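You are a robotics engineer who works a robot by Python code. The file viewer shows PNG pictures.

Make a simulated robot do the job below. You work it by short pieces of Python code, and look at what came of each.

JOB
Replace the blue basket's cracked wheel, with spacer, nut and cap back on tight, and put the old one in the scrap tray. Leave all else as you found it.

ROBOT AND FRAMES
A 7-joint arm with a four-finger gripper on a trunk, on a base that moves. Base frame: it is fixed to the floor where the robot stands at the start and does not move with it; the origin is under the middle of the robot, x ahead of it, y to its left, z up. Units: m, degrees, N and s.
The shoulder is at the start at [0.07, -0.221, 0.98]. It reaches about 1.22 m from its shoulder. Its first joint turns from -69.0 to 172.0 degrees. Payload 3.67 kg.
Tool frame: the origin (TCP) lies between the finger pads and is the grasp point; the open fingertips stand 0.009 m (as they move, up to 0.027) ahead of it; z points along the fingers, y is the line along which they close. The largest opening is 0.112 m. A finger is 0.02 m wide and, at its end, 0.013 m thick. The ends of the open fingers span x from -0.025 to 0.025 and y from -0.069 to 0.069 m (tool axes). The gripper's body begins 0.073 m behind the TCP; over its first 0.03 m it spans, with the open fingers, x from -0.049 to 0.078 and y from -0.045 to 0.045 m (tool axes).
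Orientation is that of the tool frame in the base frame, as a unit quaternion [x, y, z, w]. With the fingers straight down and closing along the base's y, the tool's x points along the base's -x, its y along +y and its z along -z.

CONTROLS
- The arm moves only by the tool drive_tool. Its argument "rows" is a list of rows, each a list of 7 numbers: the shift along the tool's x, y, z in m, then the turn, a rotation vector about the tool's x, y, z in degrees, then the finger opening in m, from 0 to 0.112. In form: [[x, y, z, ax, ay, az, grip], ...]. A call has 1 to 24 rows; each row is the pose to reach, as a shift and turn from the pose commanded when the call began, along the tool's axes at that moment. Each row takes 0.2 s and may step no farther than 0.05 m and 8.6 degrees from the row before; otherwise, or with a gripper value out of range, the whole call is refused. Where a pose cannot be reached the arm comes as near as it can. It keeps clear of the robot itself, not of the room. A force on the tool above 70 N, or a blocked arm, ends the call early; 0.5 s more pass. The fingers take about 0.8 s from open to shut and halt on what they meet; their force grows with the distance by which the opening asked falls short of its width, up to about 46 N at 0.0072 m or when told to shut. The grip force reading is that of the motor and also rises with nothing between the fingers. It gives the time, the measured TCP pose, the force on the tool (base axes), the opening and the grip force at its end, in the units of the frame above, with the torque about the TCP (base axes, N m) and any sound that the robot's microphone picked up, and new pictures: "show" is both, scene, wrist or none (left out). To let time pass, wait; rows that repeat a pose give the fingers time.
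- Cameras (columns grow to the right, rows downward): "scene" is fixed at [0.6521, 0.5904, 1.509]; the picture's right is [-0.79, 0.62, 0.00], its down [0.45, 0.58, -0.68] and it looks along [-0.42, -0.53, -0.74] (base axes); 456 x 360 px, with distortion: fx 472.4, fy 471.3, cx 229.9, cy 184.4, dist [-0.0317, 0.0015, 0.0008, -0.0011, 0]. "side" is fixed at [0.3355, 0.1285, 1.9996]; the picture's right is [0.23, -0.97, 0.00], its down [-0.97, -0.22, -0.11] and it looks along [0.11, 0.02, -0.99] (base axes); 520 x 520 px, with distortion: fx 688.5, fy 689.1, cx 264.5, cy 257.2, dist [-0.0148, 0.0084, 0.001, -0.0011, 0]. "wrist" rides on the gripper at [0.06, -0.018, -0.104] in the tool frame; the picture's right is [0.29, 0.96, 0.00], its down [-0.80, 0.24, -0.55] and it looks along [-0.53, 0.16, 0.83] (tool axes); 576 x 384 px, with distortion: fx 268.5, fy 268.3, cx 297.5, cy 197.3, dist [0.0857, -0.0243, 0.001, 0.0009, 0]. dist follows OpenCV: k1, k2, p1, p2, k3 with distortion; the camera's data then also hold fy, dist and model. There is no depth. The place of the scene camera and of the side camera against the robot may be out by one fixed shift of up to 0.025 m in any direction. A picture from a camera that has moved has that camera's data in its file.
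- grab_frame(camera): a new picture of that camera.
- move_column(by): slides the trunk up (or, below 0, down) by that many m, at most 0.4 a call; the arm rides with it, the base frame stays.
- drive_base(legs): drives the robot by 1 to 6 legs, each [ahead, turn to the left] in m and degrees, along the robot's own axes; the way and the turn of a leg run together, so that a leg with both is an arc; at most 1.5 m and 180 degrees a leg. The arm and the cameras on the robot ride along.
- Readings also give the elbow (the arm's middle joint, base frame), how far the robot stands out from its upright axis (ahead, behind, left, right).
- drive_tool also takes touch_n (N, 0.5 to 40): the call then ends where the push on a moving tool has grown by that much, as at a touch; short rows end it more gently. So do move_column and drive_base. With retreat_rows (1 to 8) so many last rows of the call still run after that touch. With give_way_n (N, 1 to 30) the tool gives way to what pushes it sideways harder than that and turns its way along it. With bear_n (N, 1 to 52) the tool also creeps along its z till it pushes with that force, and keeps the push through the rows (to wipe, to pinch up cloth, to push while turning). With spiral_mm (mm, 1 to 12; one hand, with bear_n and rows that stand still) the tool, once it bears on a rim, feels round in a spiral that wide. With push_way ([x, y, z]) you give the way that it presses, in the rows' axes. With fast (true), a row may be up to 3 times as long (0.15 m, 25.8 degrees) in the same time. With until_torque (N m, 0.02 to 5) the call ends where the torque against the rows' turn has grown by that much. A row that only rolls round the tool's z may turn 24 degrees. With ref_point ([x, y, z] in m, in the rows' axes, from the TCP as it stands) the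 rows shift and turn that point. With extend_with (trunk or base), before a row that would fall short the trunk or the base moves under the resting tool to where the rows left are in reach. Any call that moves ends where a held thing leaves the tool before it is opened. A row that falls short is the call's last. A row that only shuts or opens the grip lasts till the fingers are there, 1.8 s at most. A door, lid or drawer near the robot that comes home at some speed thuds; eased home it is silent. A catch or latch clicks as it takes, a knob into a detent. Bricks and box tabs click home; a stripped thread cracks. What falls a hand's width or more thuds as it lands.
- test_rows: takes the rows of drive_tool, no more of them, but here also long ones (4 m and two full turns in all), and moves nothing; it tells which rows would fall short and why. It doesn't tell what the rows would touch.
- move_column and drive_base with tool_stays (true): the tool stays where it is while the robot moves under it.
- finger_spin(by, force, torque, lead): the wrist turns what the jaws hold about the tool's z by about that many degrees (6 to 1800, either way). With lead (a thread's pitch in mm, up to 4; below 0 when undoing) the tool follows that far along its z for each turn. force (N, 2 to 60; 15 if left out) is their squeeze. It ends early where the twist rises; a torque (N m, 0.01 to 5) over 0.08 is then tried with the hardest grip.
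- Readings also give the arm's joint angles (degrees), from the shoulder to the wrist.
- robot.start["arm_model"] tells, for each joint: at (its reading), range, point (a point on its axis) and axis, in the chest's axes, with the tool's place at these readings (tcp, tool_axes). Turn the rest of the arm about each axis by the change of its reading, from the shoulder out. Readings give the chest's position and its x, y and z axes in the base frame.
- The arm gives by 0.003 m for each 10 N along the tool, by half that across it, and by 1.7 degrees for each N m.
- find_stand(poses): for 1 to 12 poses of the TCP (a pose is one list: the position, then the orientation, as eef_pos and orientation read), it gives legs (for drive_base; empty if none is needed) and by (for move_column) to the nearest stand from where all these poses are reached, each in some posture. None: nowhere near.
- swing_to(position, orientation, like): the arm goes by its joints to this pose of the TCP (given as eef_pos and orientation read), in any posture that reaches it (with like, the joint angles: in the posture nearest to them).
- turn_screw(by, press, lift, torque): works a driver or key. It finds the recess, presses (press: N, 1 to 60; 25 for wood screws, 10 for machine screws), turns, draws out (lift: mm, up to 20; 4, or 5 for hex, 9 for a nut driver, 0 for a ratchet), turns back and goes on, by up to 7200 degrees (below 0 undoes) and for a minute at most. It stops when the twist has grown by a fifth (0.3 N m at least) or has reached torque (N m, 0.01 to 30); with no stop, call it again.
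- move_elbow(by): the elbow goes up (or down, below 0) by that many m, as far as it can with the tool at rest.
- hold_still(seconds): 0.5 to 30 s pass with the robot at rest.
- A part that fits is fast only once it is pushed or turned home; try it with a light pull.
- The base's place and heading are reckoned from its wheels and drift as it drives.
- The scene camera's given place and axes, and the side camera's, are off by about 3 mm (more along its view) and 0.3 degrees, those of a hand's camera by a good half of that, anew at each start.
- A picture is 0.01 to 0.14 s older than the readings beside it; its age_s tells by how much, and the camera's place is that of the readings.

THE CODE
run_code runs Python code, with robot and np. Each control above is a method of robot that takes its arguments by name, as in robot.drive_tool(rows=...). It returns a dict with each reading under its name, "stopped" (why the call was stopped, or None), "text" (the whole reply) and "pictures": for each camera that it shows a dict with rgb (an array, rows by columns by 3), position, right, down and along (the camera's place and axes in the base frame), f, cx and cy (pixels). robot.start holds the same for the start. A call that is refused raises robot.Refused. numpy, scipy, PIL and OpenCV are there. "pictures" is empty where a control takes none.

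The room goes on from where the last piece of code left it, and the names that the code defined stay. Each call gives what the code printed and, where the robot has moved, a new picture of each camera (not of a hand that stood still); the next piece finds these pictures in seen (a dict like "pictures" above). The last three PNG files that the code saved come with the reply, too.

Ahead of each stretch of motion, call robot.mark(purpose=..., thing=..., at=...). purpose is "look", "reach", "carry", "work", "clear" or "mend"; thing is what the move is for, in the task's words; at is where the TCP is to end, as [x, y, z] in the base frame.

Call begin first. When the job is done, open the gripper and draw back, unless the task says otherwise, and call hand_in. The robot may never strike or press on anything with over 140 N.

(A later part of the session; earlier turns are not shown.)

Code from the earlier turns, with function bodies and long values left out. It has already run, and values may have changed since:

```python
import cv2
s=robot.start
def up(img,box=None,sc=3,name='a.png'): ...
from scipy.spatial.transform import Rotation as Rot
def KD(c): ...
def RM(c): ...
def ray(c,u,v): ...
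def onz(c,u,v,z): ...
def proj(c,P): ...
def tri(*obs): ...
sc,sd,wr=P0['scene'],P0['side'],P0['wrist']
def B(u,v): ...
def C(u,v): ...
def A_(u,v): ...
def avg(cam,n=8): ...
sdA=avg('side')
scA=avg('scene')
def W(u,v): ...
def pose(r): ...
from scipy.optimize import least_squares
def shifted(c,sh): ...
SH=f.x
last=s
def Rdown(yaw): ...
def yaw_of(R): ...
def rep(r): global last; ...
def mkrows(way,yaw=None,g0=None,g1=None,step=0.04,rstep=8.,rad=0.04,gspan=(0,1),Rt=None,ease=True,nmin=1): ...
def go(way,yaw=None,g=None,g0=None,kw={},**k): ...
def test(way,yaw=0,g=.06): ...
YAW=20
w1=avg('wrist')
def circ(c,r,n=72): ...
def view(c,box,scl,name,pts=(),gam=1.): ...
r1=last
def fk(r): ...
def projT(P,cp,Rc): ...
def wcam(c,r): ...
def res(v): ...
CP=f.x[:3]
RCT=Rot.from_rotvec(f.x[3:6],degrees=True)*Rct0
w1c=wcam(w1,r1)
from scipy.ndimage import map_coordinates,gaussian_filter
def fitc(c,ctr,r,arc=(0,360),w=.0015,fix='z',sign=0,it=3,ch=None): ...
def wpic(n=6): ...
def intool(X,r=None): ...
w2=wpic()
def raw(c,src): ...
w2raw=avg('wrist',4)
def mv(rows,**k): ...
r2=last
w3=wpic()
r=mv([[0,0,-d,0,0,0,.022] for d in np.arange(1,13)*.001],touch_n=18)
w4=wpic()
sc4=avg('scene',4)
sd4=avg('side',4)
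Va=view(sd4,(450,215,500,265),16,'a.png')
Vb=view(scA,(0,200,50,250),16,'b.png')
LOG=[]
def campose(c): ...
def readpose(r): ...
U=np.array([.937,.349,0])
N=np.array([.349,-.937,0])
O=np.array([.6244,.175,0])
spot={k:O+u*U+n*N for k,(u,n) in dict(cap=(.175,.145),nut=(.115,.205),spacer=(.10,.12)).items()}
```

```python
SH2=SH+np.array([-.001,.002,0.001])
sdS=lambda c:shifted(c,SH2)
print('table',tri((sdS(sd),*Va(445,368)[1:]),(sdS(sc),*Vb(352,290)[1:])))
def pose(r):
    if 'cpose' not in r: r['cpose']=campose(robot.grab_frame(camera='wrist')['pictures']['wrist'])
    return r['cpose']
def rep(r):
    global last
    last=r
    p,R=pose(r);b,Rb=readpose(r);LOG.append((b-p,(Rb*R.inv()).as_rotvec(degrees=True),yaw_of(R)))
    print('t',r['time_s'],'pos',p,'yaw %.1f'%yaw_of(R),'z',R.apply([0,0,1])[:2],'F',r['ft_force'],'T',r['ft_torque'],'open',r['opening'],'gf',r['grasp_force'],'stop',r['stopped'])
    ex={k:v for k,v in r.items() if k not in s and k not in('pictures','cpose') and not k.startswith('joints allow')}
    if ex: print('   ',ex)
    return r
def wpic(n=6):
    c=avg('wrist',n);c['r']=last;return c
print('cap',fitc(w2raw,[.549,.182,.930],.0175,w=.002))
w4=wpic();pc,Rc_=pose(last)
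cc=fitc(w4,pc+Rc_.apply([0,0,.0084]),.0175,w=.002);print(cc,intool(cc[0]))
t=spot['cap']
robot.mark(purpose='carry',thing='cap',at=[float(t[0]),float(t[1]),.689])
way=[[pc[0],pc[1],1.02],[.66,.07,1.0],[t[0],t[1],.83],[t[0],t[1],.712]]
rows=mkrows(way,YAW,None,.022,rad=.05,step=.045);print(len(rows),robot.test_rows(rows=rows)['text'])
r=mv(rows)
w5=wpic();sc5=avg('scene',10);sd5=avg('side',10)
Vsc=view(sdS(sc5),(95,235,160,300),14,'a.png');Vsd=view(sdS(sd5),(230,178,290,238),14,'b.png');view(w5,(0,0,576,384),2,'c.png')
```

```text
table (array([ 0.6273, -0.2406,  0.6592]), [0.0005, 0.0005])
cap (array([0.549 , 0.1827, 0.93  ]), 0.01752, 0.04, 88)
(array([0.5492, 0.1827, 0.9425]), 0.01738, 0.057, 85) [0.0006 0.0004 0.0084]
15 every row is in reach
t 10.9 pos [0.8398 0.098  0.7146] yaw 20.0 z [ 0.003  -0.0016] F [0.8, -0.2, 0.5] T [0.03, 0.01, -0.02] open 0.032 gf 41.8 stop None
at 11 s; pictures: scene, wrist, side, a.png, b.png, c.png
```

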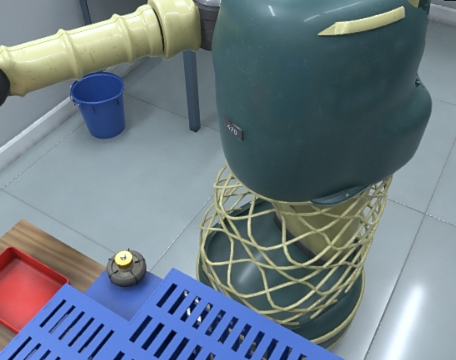

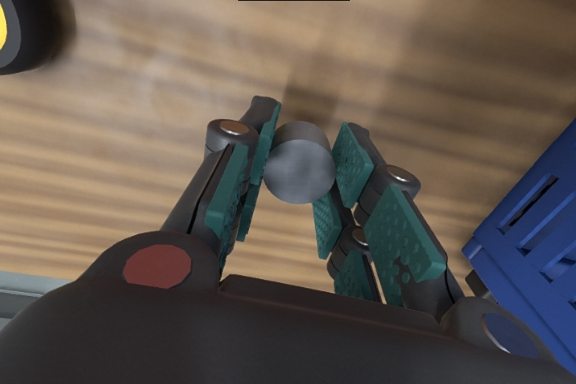

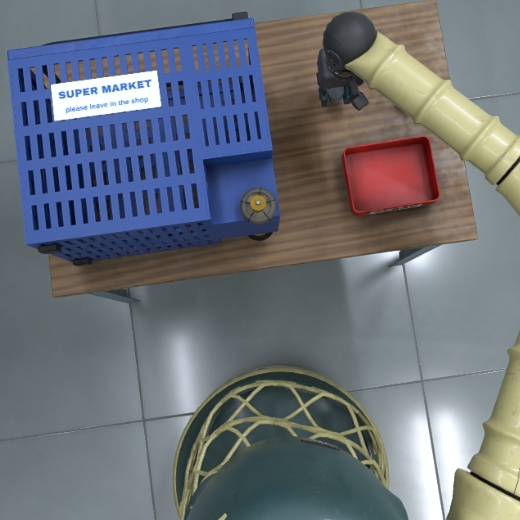

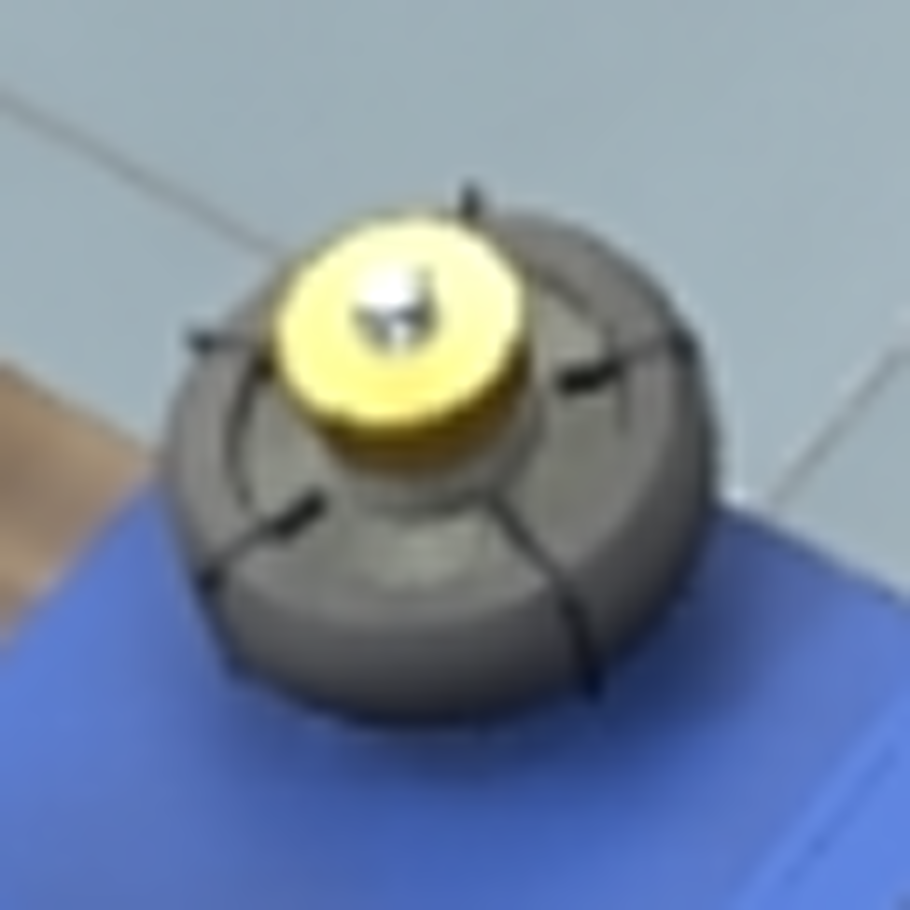

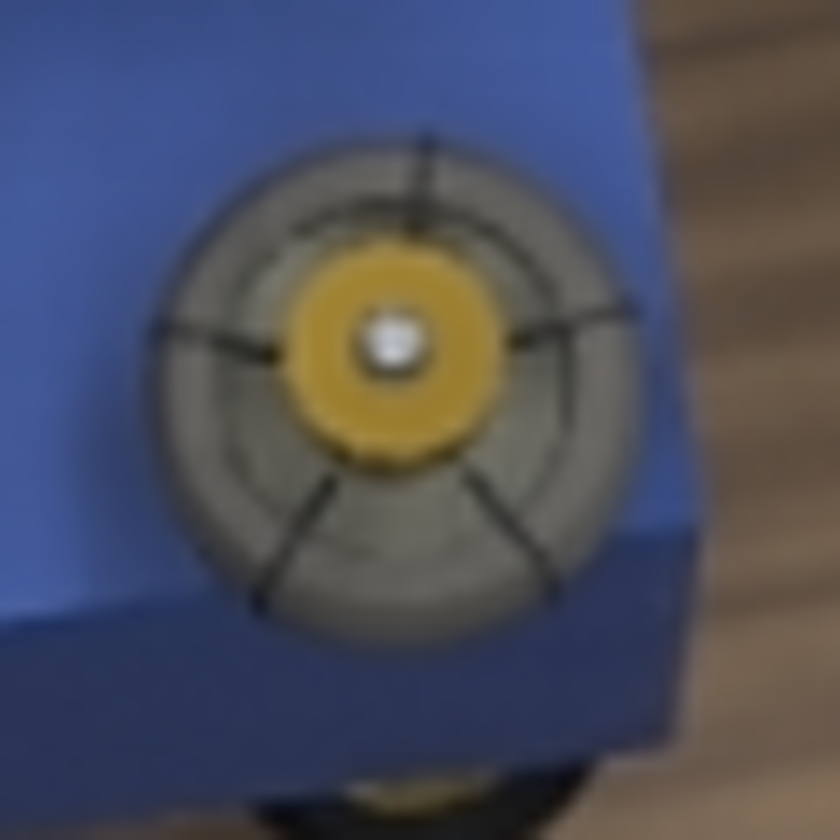

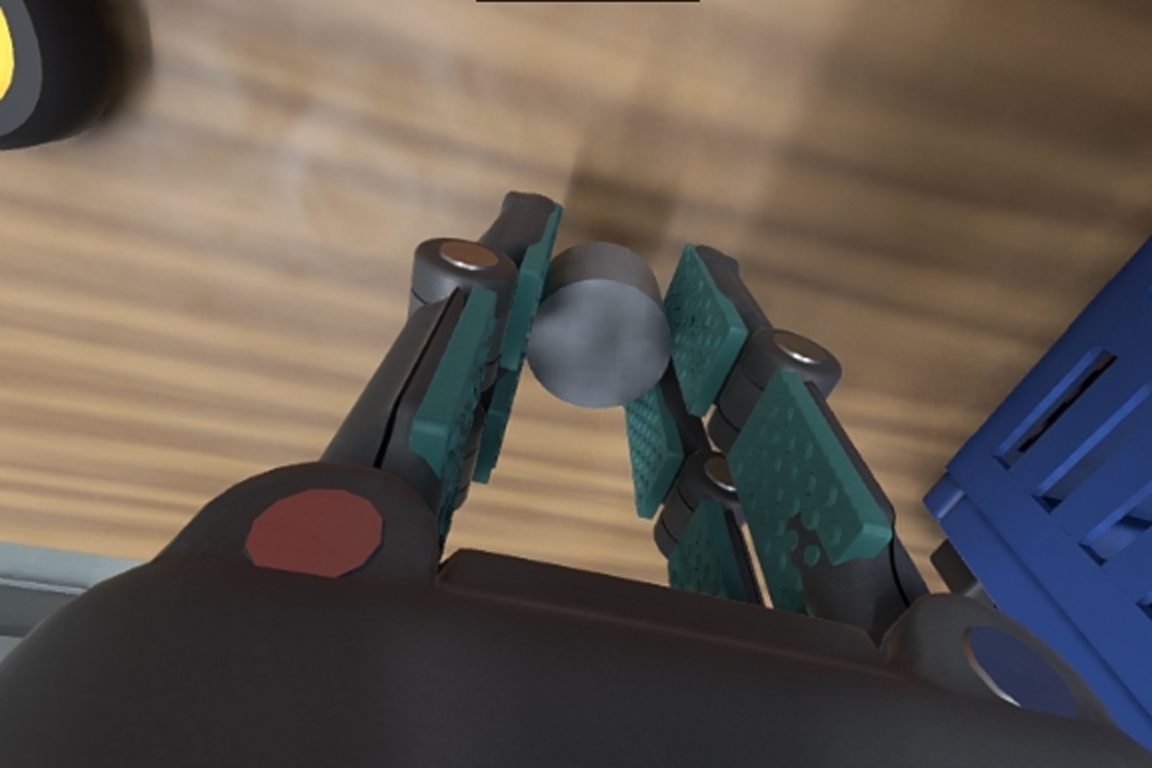

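```python
def down(ds,g,dxy=(0,0),level=True,**k):
    p,R=pose(last);rv=(R.inv()*Rdown(yaw_of(R))).as_rotvec(degrees=True)*level
    return mv([[*R.inv().apply([dxy[0],dxy[1],-d]),*rv,g] for d in ds],**k)
r=down([.005,.01,.015,.018,.02,.022,.024,.026,.028,.03,.032],.022,touch_n=3)
w6=wpic();view(w6,(200,80,420,290),4,'a.png')
print('nut top',tri(Vsc(401,322),Vsd(393,349)),'axle top',tri(Vsc(392,295),Vsd(392,343)))
print(fitc(sdS(sd5),[.549,.182,.921],.013,w=.003),fitc(sdS(sc5),[.549,.182,.921],.013,w=.003))
print(fitc(sdS(sdA),[.549,.182,.930],.0175,w=.003),fitc(sdS(scA),[.549,.182,.930],.0175,w=.003))
```

```text
t 13.4 pos [0.8399 0.098  0.6885] yaw 20.0 z [ 0.001  -0.0001] F [0.7, -0.9, 0.7] T [-0.02, 0.01, 0.01] open 0.032 gf 41.4 stop stopped in row 10: the force on the tool changed by as much as was asked; the commanded pose now lies on the row's line, as far along as the tool got
    {'stopped in row 10': "the force on the tool changed by as much as was asked; the commanded pose now lies on the row's line, as far along as the tool got"}
nut top (array([0.549 , 0.1818, 0.9217]), [0.0004, 0.0004]) axle top (array([0.5489, 0.1817, 0.9266]), [0.0006, 0.0006])
(array([0.5489, 0.1819, 0.921 ]), 0.01227, 0.101, 90) (array([0.5493, 0.1809, 0.921 ]), 0.01257, 0.107, 90)
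(array([0.5488, 0.1817, 0.93  ]), 0.01698, 0.097, 90) (array([0.5503, 0.1816, 0.93  ]), 0.01642, 0.35, 87)
at 13 s; pictures: scene, wrist, side, a.png
```

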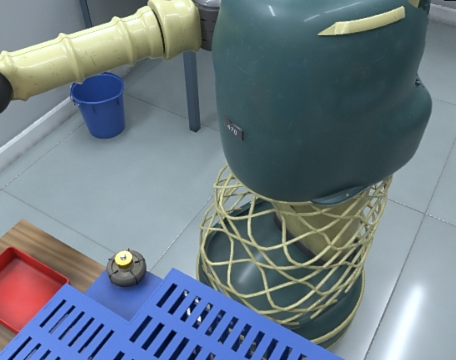

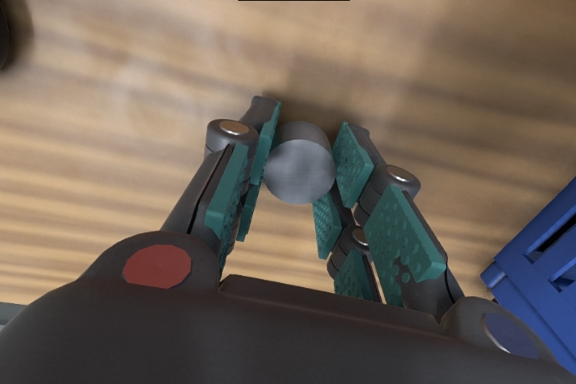

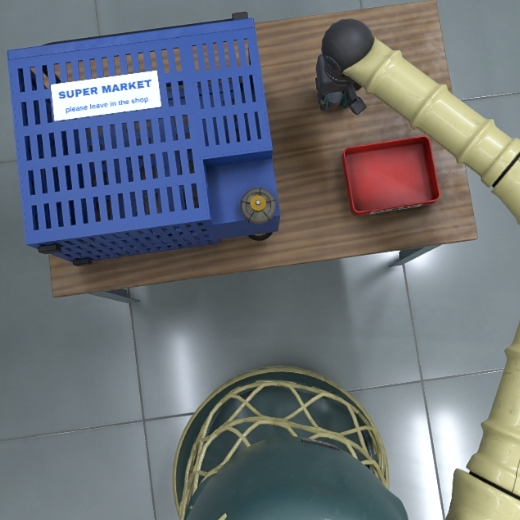

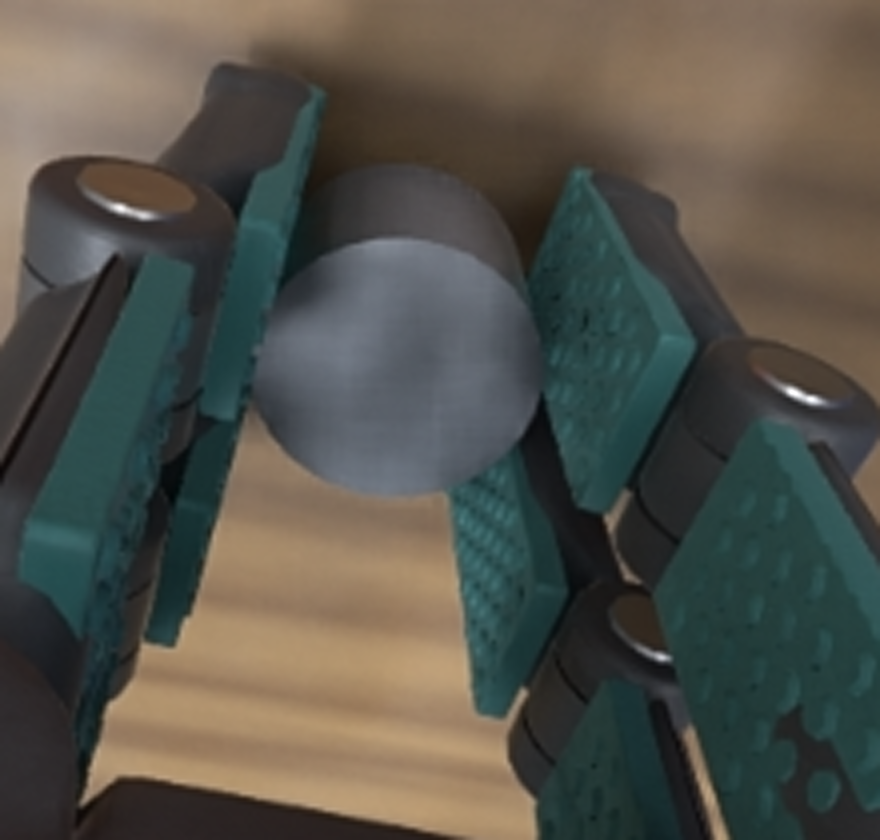

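```python
capPark=pose(last)[0].copy()
AX=np.array([.549,.1826,0])
def mark(pu,th,at): robot.mark(purpose=pu,thing=th,at=[round(float(v),4) for v in at])
mark('clear','cap',capPark)
mv([[0,0,0,0,0,0,.046]])
mark('reach','nut',AX+[0,0,.94])
r=go([capPark+[0,0,.14],[.66,.07,1.0],AX+[0,0,1.02],AX+[0,0,.965]],YAW,g=.042,g0=.046,gspan=(.4,.6),rad=.05,step=.045)
w7=wpic()
print(fitc(w7,AX+[0,0,.9217],.0125,w=.003))
V=view(w7,(245,70,355,180),9,'a.png',[circ(AX+[0,0,.9217],.0125)],gam=.8)
```

```text
t 13.9 pos [0.8393 0.0981 0.6895] yaw 20.0 z [ 0.0024 -0.001 ] F [0.1, -0.7, 0.4] T [-0.01, 0.01, -0.01] open 0.0455 gf 0.0 stop None
    {'mean force': [-0.32, -0.24, -0.39]}
t 17.4 pos [0.5499 0.1848 0.9648] yaw 19.9 z [-0.0021  0.0009] F [-0.5, -0.1, -0.4] T [0.03, 0.0, -0.01] open 0.0419 gf 0.0 stop None
(array([0.5492, 0.1835, 0.9217]), 0.01255, 0.114, 87)
at 17 s; pictures: scene, wrist, side, a.png
```

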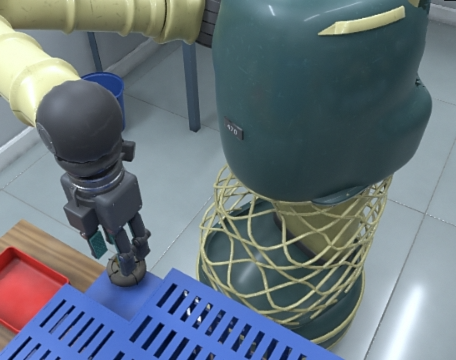

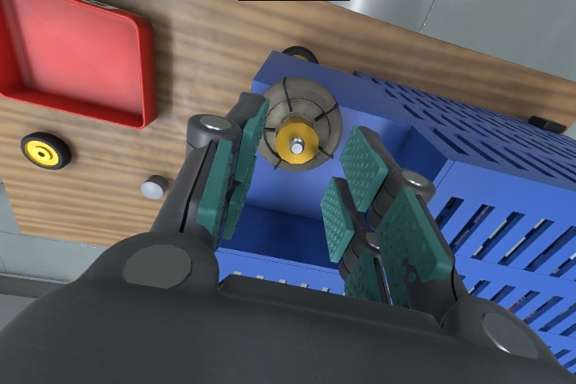

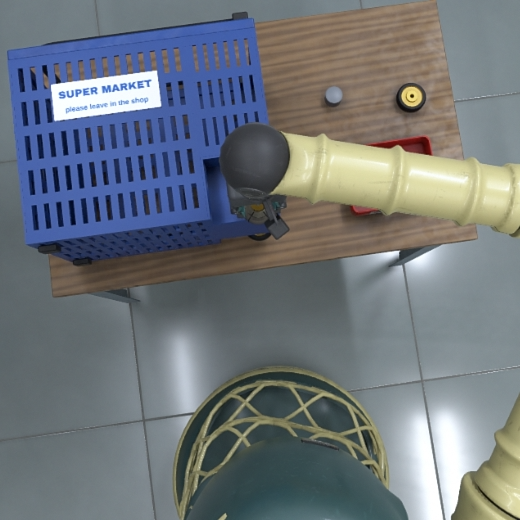

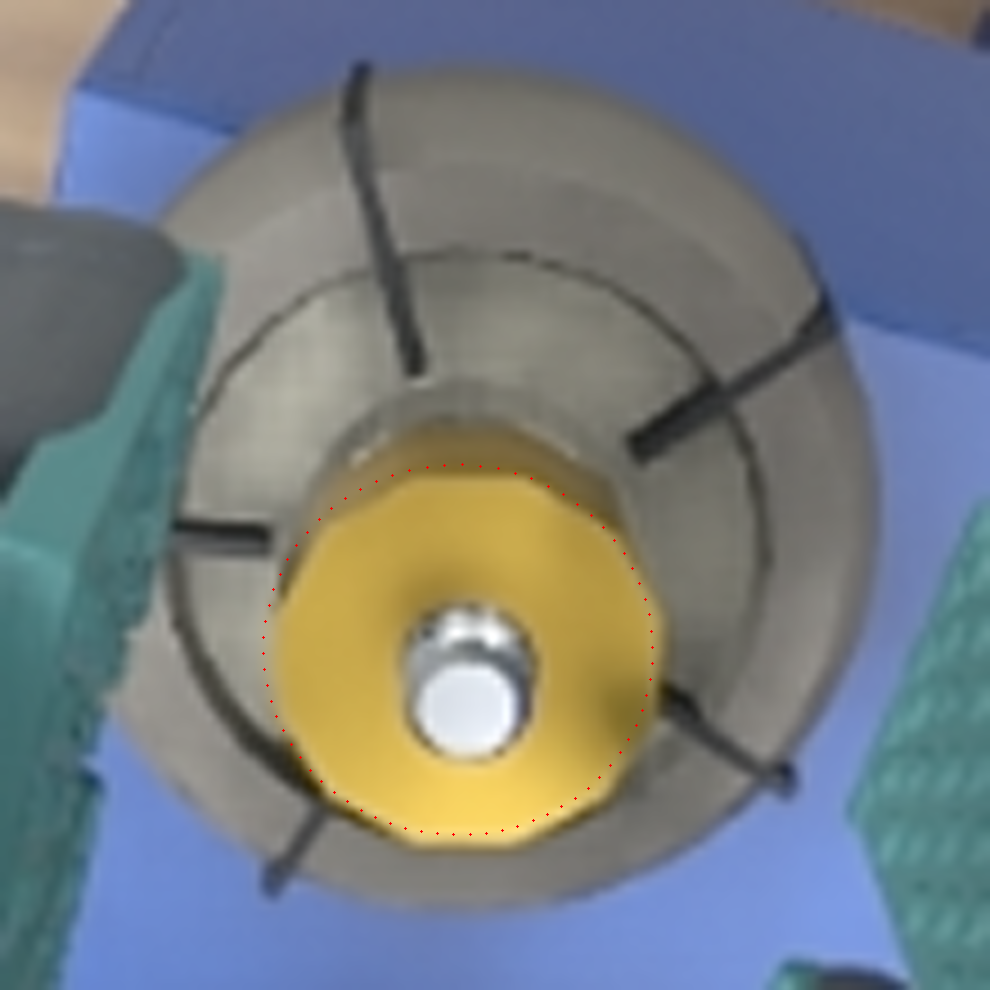

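```python
def zat(c,u,v,ax,r):
    # height where the ray meets the near side of an upright cylinder
    o,d=ray(c,u,v);a=d[:2]@d[:2];b=2*d[:2]@(o[:2]-ax[:2]);cc=(o[:2]-ax[:2])@(o[:2]-ax[:2])-r*r
    t=(-b-np.sqrt(max(b*b-4*a*cc,0)))/2/a;return (o+t*d)[2]
print('ring',fitc(w7,AX+[0,0,.903],.0212,w=.002),fitc(w1,AX+[0,0,.903],.0212,w=.002,arc=(100,300)))
for z in (.921,.922,.923): print(fitc(w7,AX+[0,0,z],.0125,w=.002))
for z in (.926,.928,.930): print(fitc(w7,onz(*V(466,708),z),.0033,w=.0008,sign=-1))
# crack ends in two wrist views and the scene
Vw1=lambda u,v:(w1,250+(u+.5)/9-.5,65+(v+.5)/9-.5)
print(tri(V(790,778),Vw1(748,722),Vsc(585,640)),tri(V(272,885),Vw1(298,820),Vsc(205,582),Vsd(428,135)))
print(tri(V(632,452),Vsc(560,385),Vsd(335,480)),tri(V(268,540),Vsd(510,346)))
ax=np.array([.549,.183,0])
print('nut top',zat(*V(468,472),ax,.0123),'nut bottom',zat(*V(468,418),ax,.0123),'hub',zat(*V(468,378),ax,.013),'ring',zat(*V(468,252),ax,.0212))
L=[circ(ax+[0,0,.922],.0126),circ(ax+[0,0,.912],.0126),circ(ax+[0,0,.905],.013),circ(ax+[0,0,.903],.0212)]
view(w7,(245,70,355,180),9,'a.png',L,gam=.8);view(shifted(sc5,SH2+[0,.002,0]),(95,235,160,300),14,'b.png',L,gam=.7)
view(w7,(15,120,85,180),12,'c.png',gam=.8)
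```

```text
ring (array([0.5496, 0.184 , 0.903 ]), 0.02118, 0.249, 78) (array([0.5486, 0.1819, 0.903 ]), 0.02138, 0.039, 43)
(array([0.5495, 0.1837, 0.921 ]), 0.01261, 0.101, 89)
(array([0.5491, 0.1834, 0.922 ]), 0.01253, 0.102, 89)
(array([0.5488, 0.1832, 0.923 ]), 0.01244, 0.103, 89)
(array([0.5499, 0.1841, 0.926 ]), 0.00306, 0.035, 90)
(array([0.5492, 0.1836, 0.928 ]), 0.00302, 0.034, 90)
(array([0.5485, 0.1831, 0.93  ]), 0.00297, 0.033, 90)
(array([0.549 , 0.2131, 0.8991]), [0.0009, 0.0009, 0.0003]) (array([0.5778, 0.1852, 0.9038]), [0.001, 0.0004, 0.0005, 0.0008])
(array([0.5359, 0.1868, 0.9039]), [0.0009, 0.0004, 0.0009]) (array([0.554 , 0.1699, 0.9098]), [0.0003, 0.0003])
nut top 0.9218442080840888 nut bottom 0.9110442541494582 hub 0.9046268249143824 ring 0.9054717963449637
at 17 s; pictures: a.png, b.png, c.png
```

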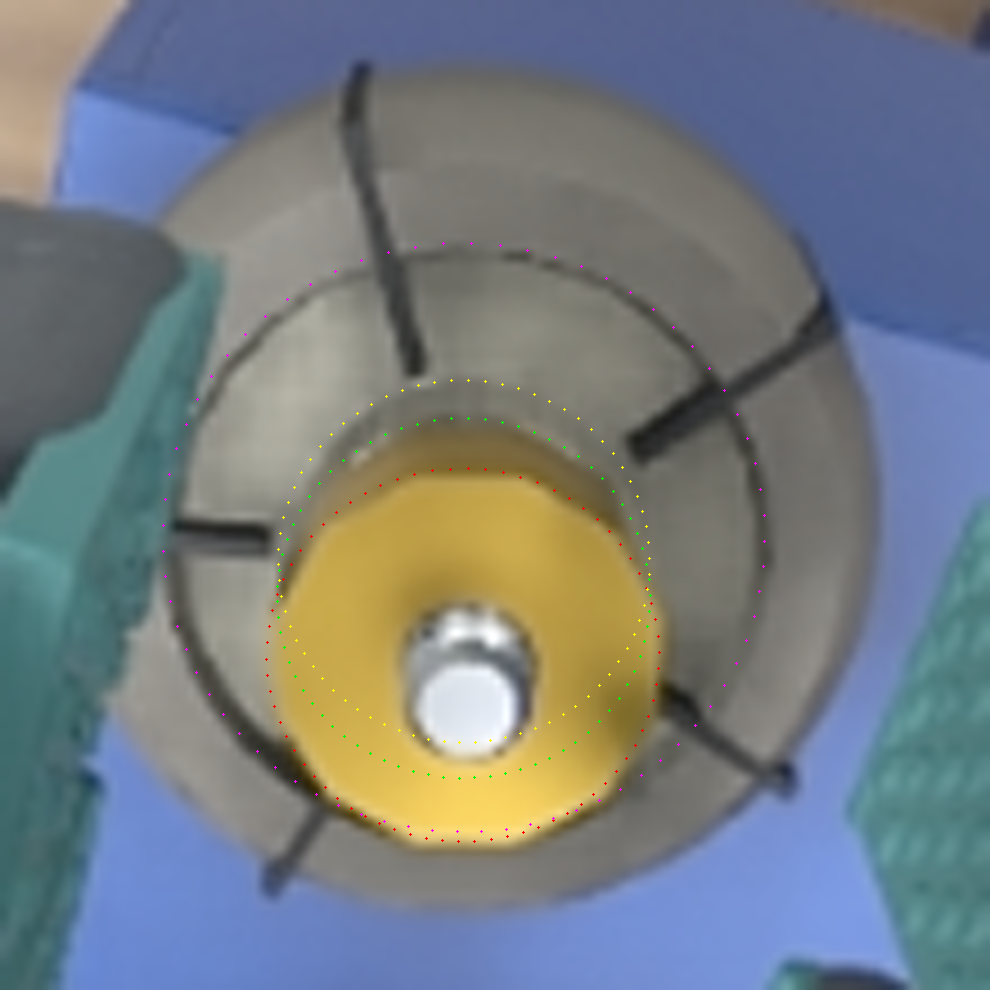

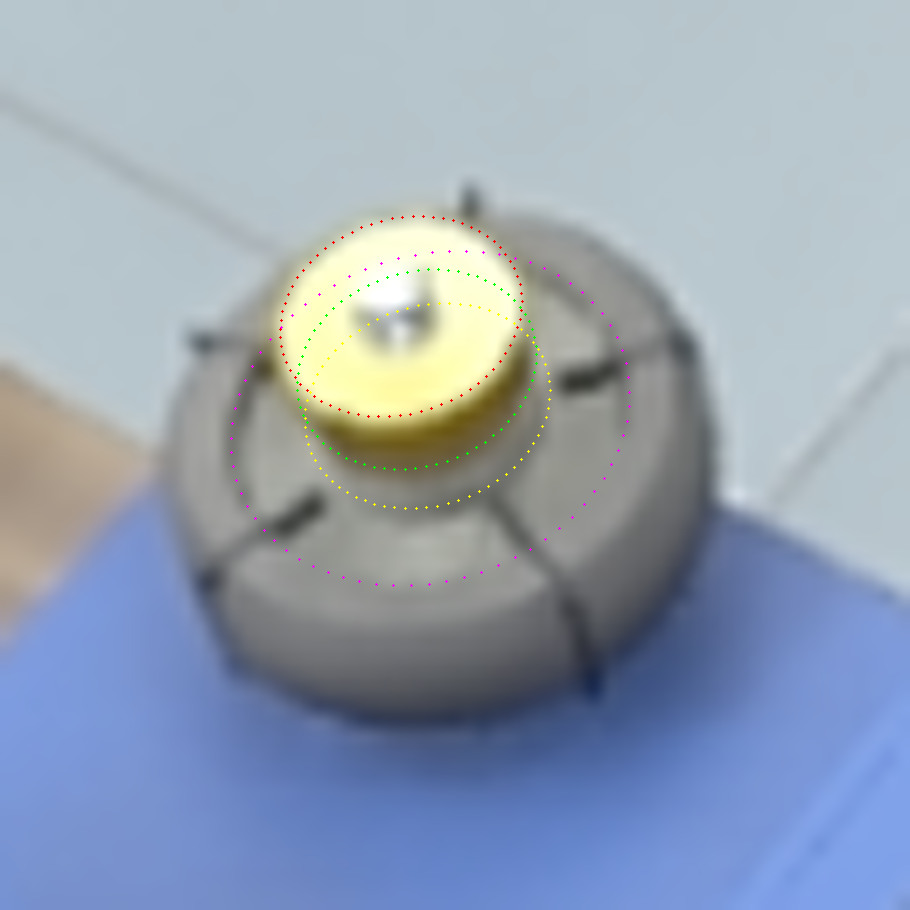

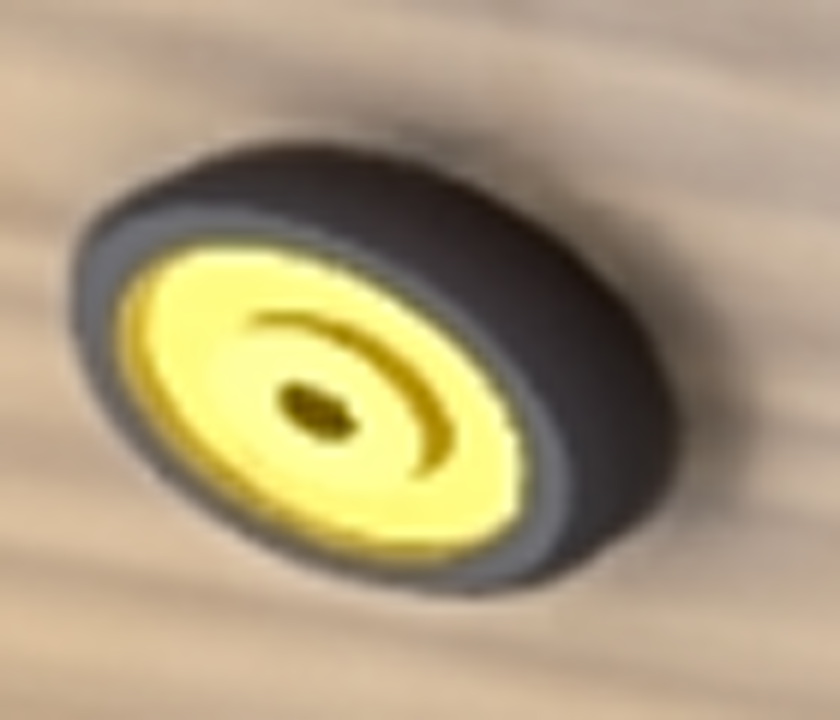

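```python
r=go([[.5491,.1834,.9405]],YAW,g=.034,g0=.042,step=.012)
w8=wpic()
c8=fitc(w8,[.549,.183,.922],.0125,w=.002);print(c8,intool(c8[0]))
c8=fitc(w8,[.549,.183,.9285],.003,w=.0012,sign=-1);print(c8,intool(c8[0]))
V=view(w8,(245,90,355,200),9,'a.png',gam=.8)
print(np.array([l[0] for l in LOG]),np.array([l[1] for l in LOG]).mean(0))
```

```text
t 18.4 pos [0.5495 0.1832 0.9406] yaw 19.9 z [-0.0044 -0.0014] F [-0.4, -0.3, -0.9] T [-0.01, 0.01, 0.0] open 0.0353 gf 0.1 stop None
(array([0.5499, 0.1832, 0.922 ]), 0.0126, 0.105, 90) [-0.0005 -0.0001  0.0186]
(array([0.5499, 0.1832, 0.9285]), 0.00306, 0.029, 90) [-0.0005 -0.0001  0.0121]
[[ 0.0004  0.0014  0.0006]
 [ 0.0021 -0.0001  0.001 ]
 [ 0.0019  0.0013  0.001 ]
 [ 0.0018  0.001   0.0031]
 [ 0.001   0.0005  0.0011]
 [ 0.0023  0.0004  0.002 ]
 [ 0.0012  0.0003  0.0002]
 [ 0.0005  0.0006  0.0017]
 [ 0.0008 -0.0003 -0.0002]] [ 0.0031 -0.1062 -0.0953]
at 18 s; pictures: scene, wrist, side, a.png
```

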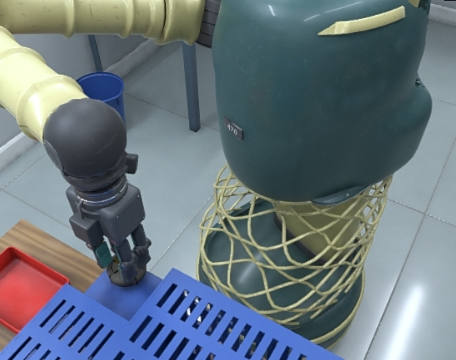

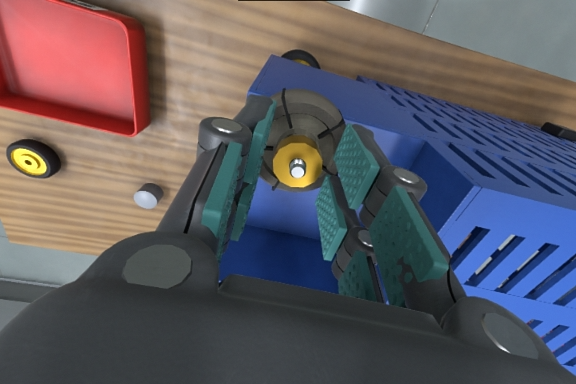

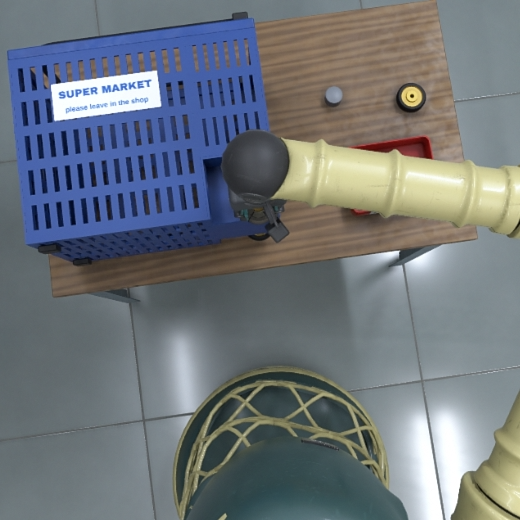

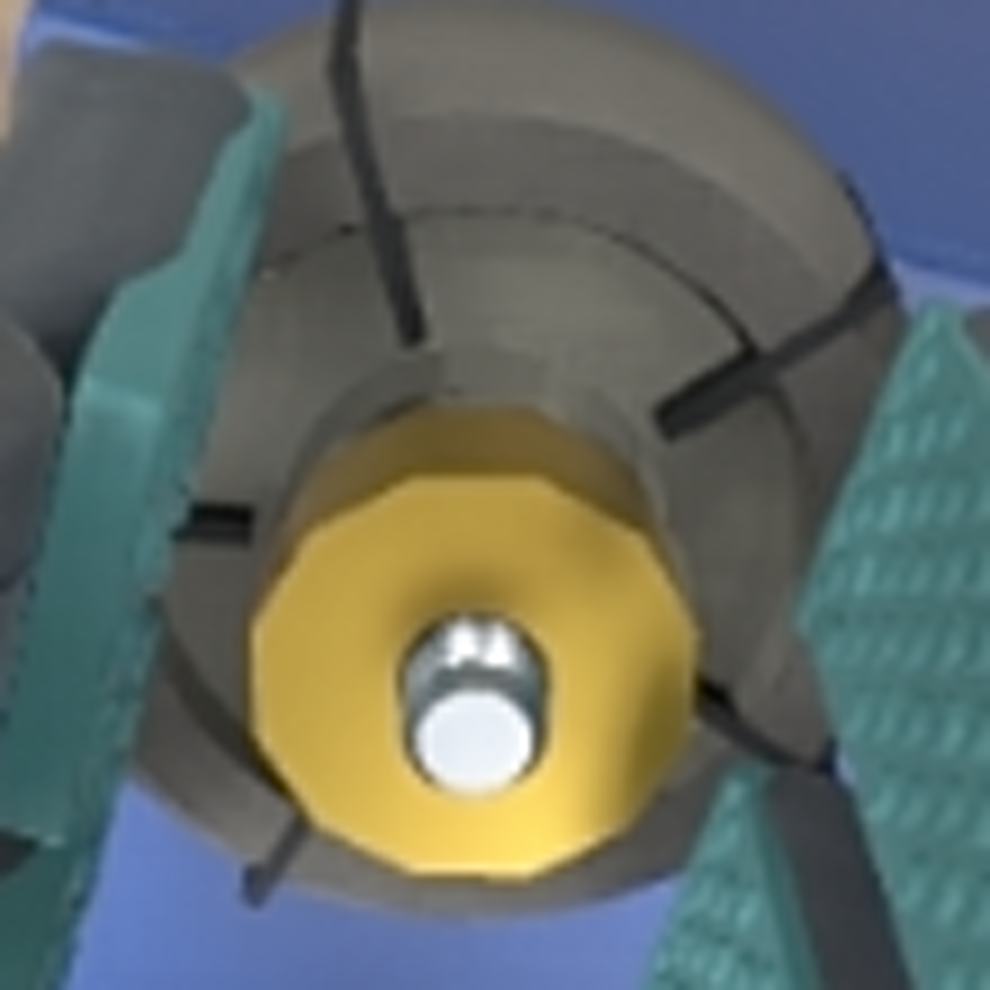

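```python
mark('work','nut',[.5495,.1832,.955])
r=rep(robot.finger_spin(by=-720,force=20,torque=1.0,lead=-1.25));print(r['text'])
w9=wpic();sc9=avg('scene',6)
V=view(w9,(245,90,355,200),9,'a.png',gam=.8);view(sc9,(70,210,180,320),8,'b.png',gam=.8)
c9=fitc(w9,[.5495,.183,.9245],.0126,w=.002,fix='r');print(c9,intool(c9[0]))
```

```text
t 51.8 pos [0.5535 0.1801 0.9415] yaw 20.5 z [-0.0009  0.0165] F [0.5, 0.3, 0.2] T [0.03, -0.03, -0.01] open 0.0338 gf 0.1 stop None
    {'mean force': [0.1, -0.03, 0.37], 'fingers rolled': -720.0, 'strokes': 5}
time_s: 51.8
eef_pos: [0.5544, 0.1797, 0.944]
orientation: [-0.179, 0.984, 0.008, 0.001]
ft_force: [0.5, 0.3, 0.2]
mean force: [0.1, -0.03, 0.37]
ft_torque: [0.03, -0.03, -0.01]
opening: 0.0338
grasp_force: 0.1
joint angles: [111.6, 13.2, 89.2, 107.1, 111.3, 87.0, -107.1]
elbow: [0.5467, -0.3058, 1.1663]
trunk travel left (down, up): [-0.428, 0.412]
robot x, y, heading: [-0.0012, -0.0034, -0.2]
stands out: [0.644, 0.28, 0.3, 0.368]
chest position: [0.0005, 0.0001, 0.9796]
chest axes: [[1.0, 0.0, -0.0003], [0.0, 1.0, 0.0002], [0.0003, -0.0002, 1.0]]
fingers rolled: -720.0
strokes: 5
(array([0.5448, 0.1785, 0.9378]), 0.0126, 0.343, 53) [0.0088 0.0014 0.0037]
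at 52 s; pictures: scene, wrist, side, a.png, b.png
```

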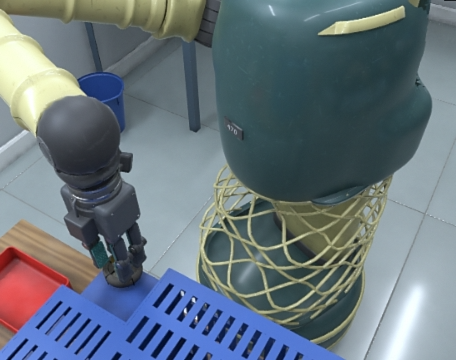

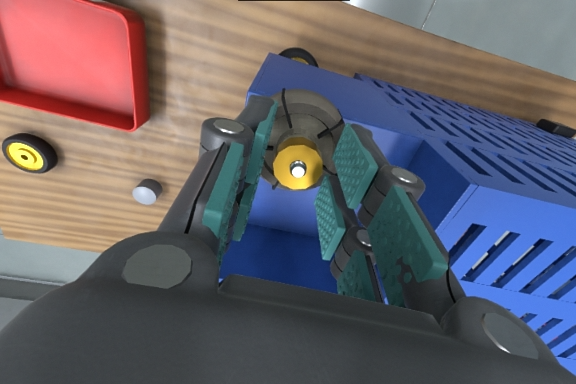

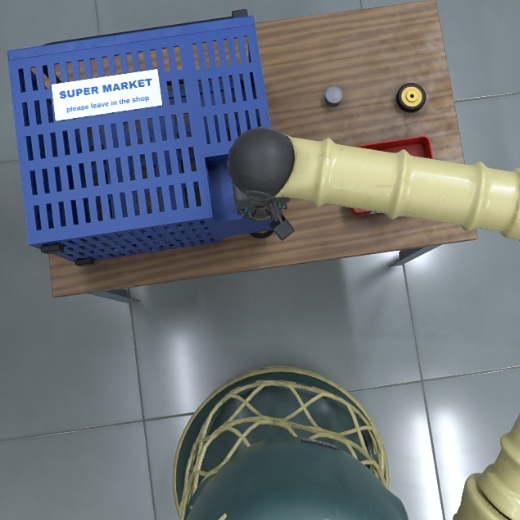

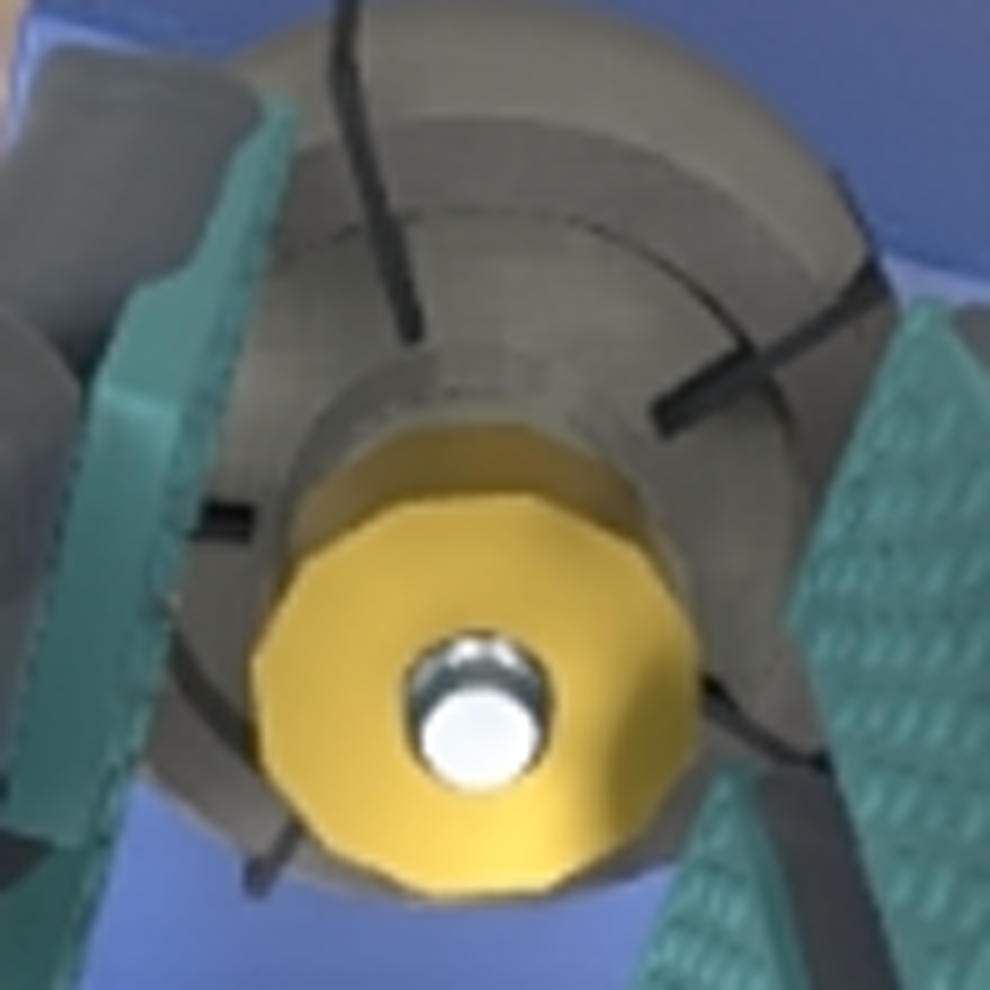

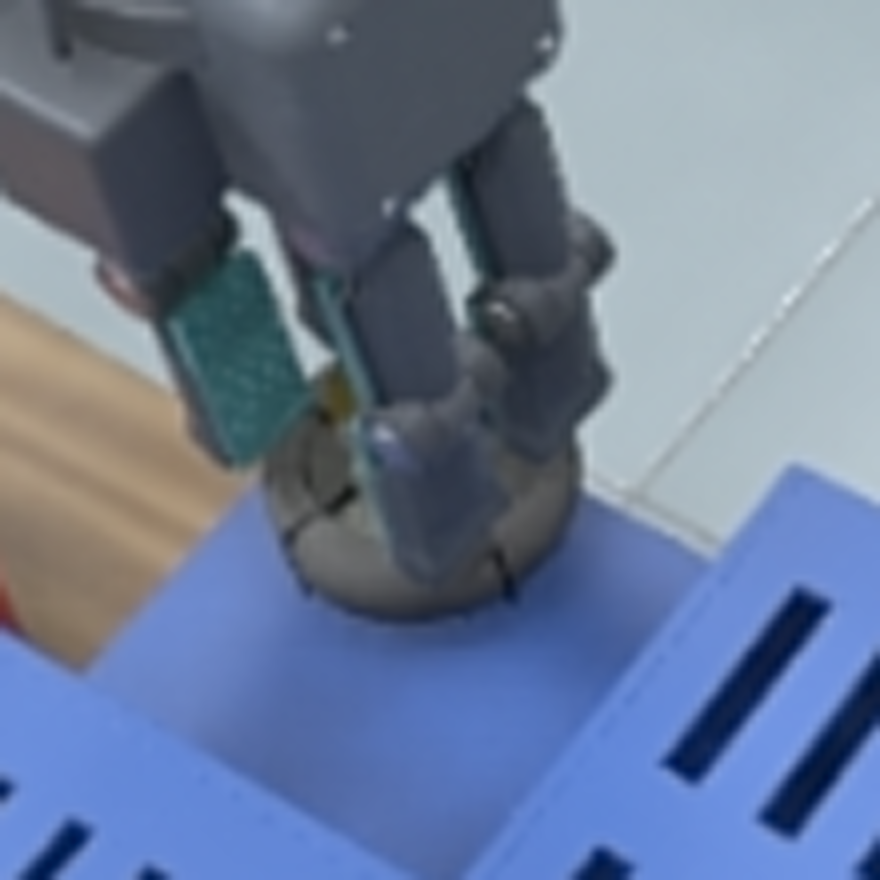

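```python
def basket_shift(c,ref=None):
    ref=ref or sdA
    a=cv2.cvtColor(ref['rgb'].astype(np.uint8),cv2.COLOR_RGB2GRAY);b=cv2.cvtColor(c['rgb'].astype(np.uint8),cv2.COLOR_RGB2GRAY)
    m=np.zeros(a.shape,np.uint8);cv2.fillPoly(m,[np.array([[5,45],[200,22],[200,225],[22,250]])],255)
    # coarse by the label
    res_=cv2.matchTemplate(b,a[66:126,46:166],cv2.TM_CCOEFF_NORMED);_,_,_,loc=cv2.minMaxLoc(res_)
    Wm=np.array([[1,0,46-loc[0]],[0,1,66-loc[1]]],np.float32)
    cc,Wm=cv2.findTransformECC(b,a,Wm,cv2.MOTION_EUCLIDEAN,(3,200,1e-7),m,3)
    Wi=cv2.invertAffineTransform(Wm)
    out=[]
    for uv in [(258.4,201.8),(140,135),(8,51),(25,244),(253,18)]:
        out.append((onz(ref,*uv,.937),onz(ref,*(Wi@[*uv,1]),.937)))
    print('cc %.3f rot %.2f'%(cc,-np.degrees(np.arctan2(Wi[1,0],Wi[0,0]))),'shift axle,centre,corners mm',[np.round((y-x)[:2]*1000,1) for x,y in out])
    return out[0][1]-out[0][0]
sd9=avg('side',6);d=basket_shift(sd9)
a9=fitc(w9,onz(*V(478,738),.9285),.003,w=.001,sign=-1);print(a9,intool(a9[0]))
for z in (.923,.924,.925): print(fitc(w9,onz(*V(480,695),z),.0126,w=.001))
```

```text
cc 0.997 rot 0.75 shift axle,centre,corners mm [array([ 5.1, -2.2]), array([ 2.4, -1.4]), array([-0.7, -0.4]), array([ 0.6, -4.1]), array([4.4, 1.6])]
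(array([0.5541, 0.1808, 0.9285]), 0.00305, 0.038, 90) [-0.0007  0.0002  0.013 ]
(array([0.5548, 0.1813, 0.923 ]), 0.01268, 0.109, 90)
(array([0.5544, 0.181 , 0.924 ]), 0.01257, 0.109, 90)
(array([0.5539, 0.1807, 0.925 ]), 0.01247, 0.107, 90)
at 52 s; pictures: none, as the robot has not moved
```

```python
def setpose(P,g,yaw=None):
    p,R=pose(last);rv=(R.inv()*Rdown(yaw_of(R) if yaw is None else yaw)).as_rotvec(degrees=True)
    return mv([[*R.inv().apply(np.array(P)-p),*rv,g]])
r=setpose([.5539,.1807,.9425],.034)
r=rep(robot.finger_spin(by=-1080,force=12,lead=-1.25))
w10=wpic();sd10=avg('side',4);d=basket_shift(sd10)
V=view(w10,(245,90,355,200),9,'a.png',gam=.8)
```

```text
t 52.5 pos [0.5537 0.1799 0.9437] yaw 20.6 z [ 0.0015 -0.0023] F [-0.2, 0.0, 0.2] T [0.0, 0.0, -0.01] open 0.0338 gf 0.1 stop None
t 83.8 pos [0.5585 0.1769 0.9513] yaw 71.1 z [-0.0011  0.0102] F [1.7, -0.6, -0.2] T [-0.01, 0.01, -0.05] open 0.0222 gf 45.6 stop it has come off its thread and is still held
    {'fingers rolled': -770.0, 'strokes': 5}
cc 0.996 rot 1.54 shift axle,centre,corners mm [array([10.4, -5.1]), array([ 4.9, -3.5]), array([-1.6, -1.6]), array([ 1.1, -9.2]), array([8.9, 2.6])]
at 84 s; pictures: scene, wrist, side, a.png
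```

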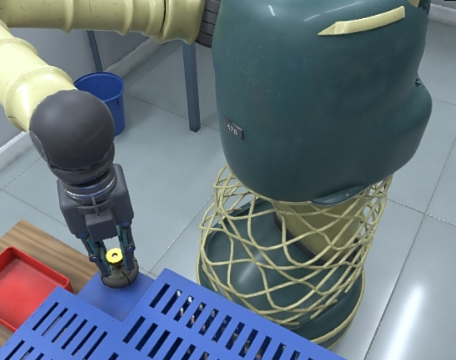

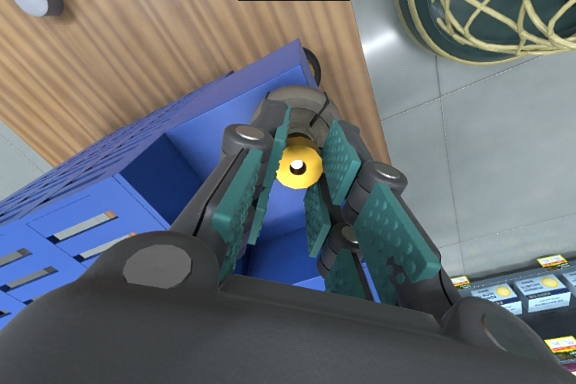

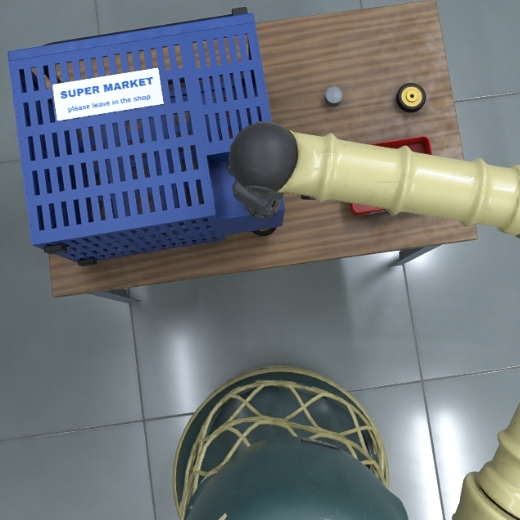

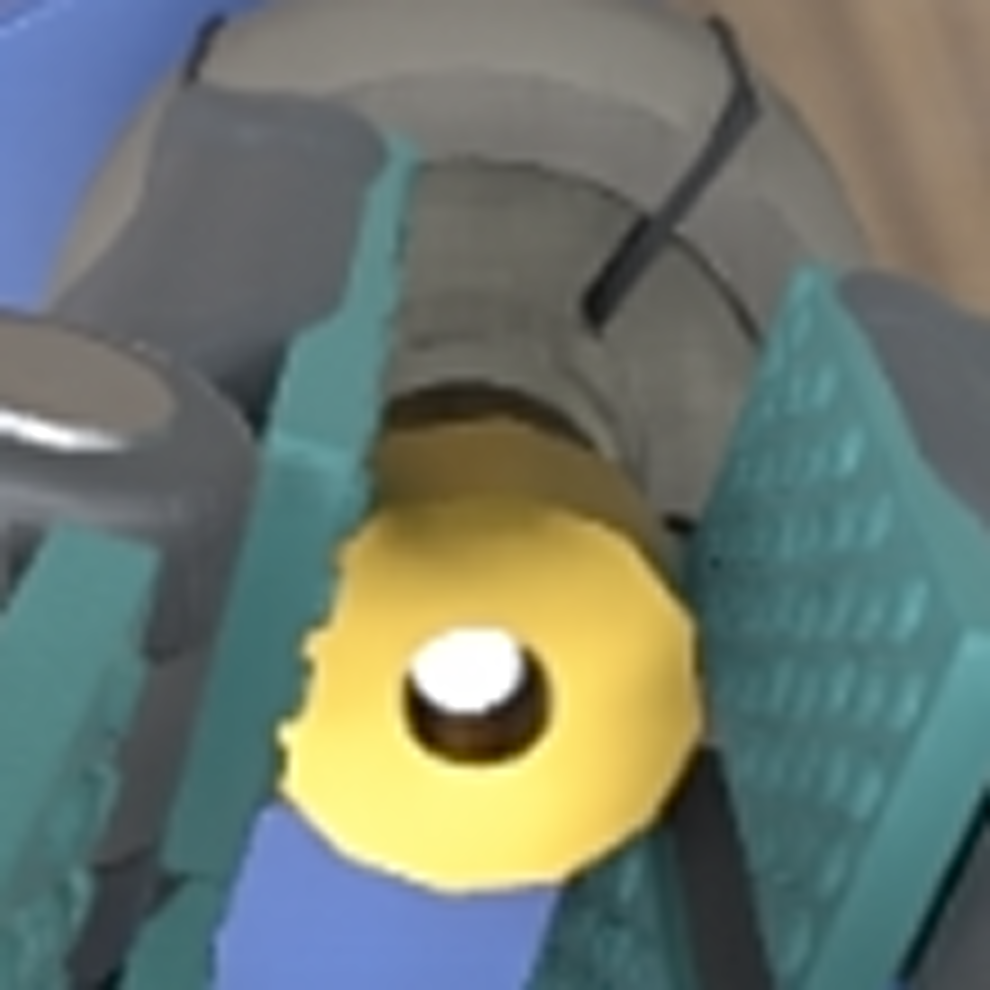

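```python
p10,R10=pose(last)
n10=fitc(w10,onz(*V(477,695),p10[2]-.0175),.0042,w=.0008,sign=1,arc=(0,140));print(n10,intool(n10[0]))
t=spot['nut']
mark('carry','nut',t+[0,0,.683])
r=mv([[0,0,-d,0,0,0,.013] for d in (.003,.007,.012,.017)],touch_n=6)
if r['stopped'] is None:
    w11=wpic();sc11=avg('scene',6)
    pc=pose(last)[0]
    r=go([[pc[0],pc[1],1.02],[.66,.06,1.0],t+[0,0,.82],t+[0,0,.697]],YAW,g=.013,rad=.05,step=.045)
    w12=wpic();sc12=avg('scene',10);sd12=avg('side',10)
    Vsc=view(sdS(sc12),(90,235,155,300),14,'a.png',gam=.8);Vsd=view(sdS(sd12),(235,173,295,233),14,'b.png',gam=.8);V=view(w12,(245,90,355,200),9,'c.png',gam=.8)
```

```text
(array([0.5586, 0.1778, 0.9338]), 0.00428, 0.063, 35) [-0.0007  0.0002  0.0175]
t 85.0 pos [0.5592 0.1762 0.9672] yaw 71.1 z [0.0003 0.0095] F [-0.6, 0.1, -0.1] T [-0.03, 0.04, 0.0] open 0.0222 gf 46.2 stop None
t 88.4 pos [0.8025 0.0227 0.6975] yaw 20.2 z [-0.0012 -0.0013] F [0.5, 0.5, 0.2] T [0.01, -0.02, 0.01] open 0.0222 gf 45.7 stop None
at 88 s; pictures: scene, wrist, side, a.png, b.png, c.png
```

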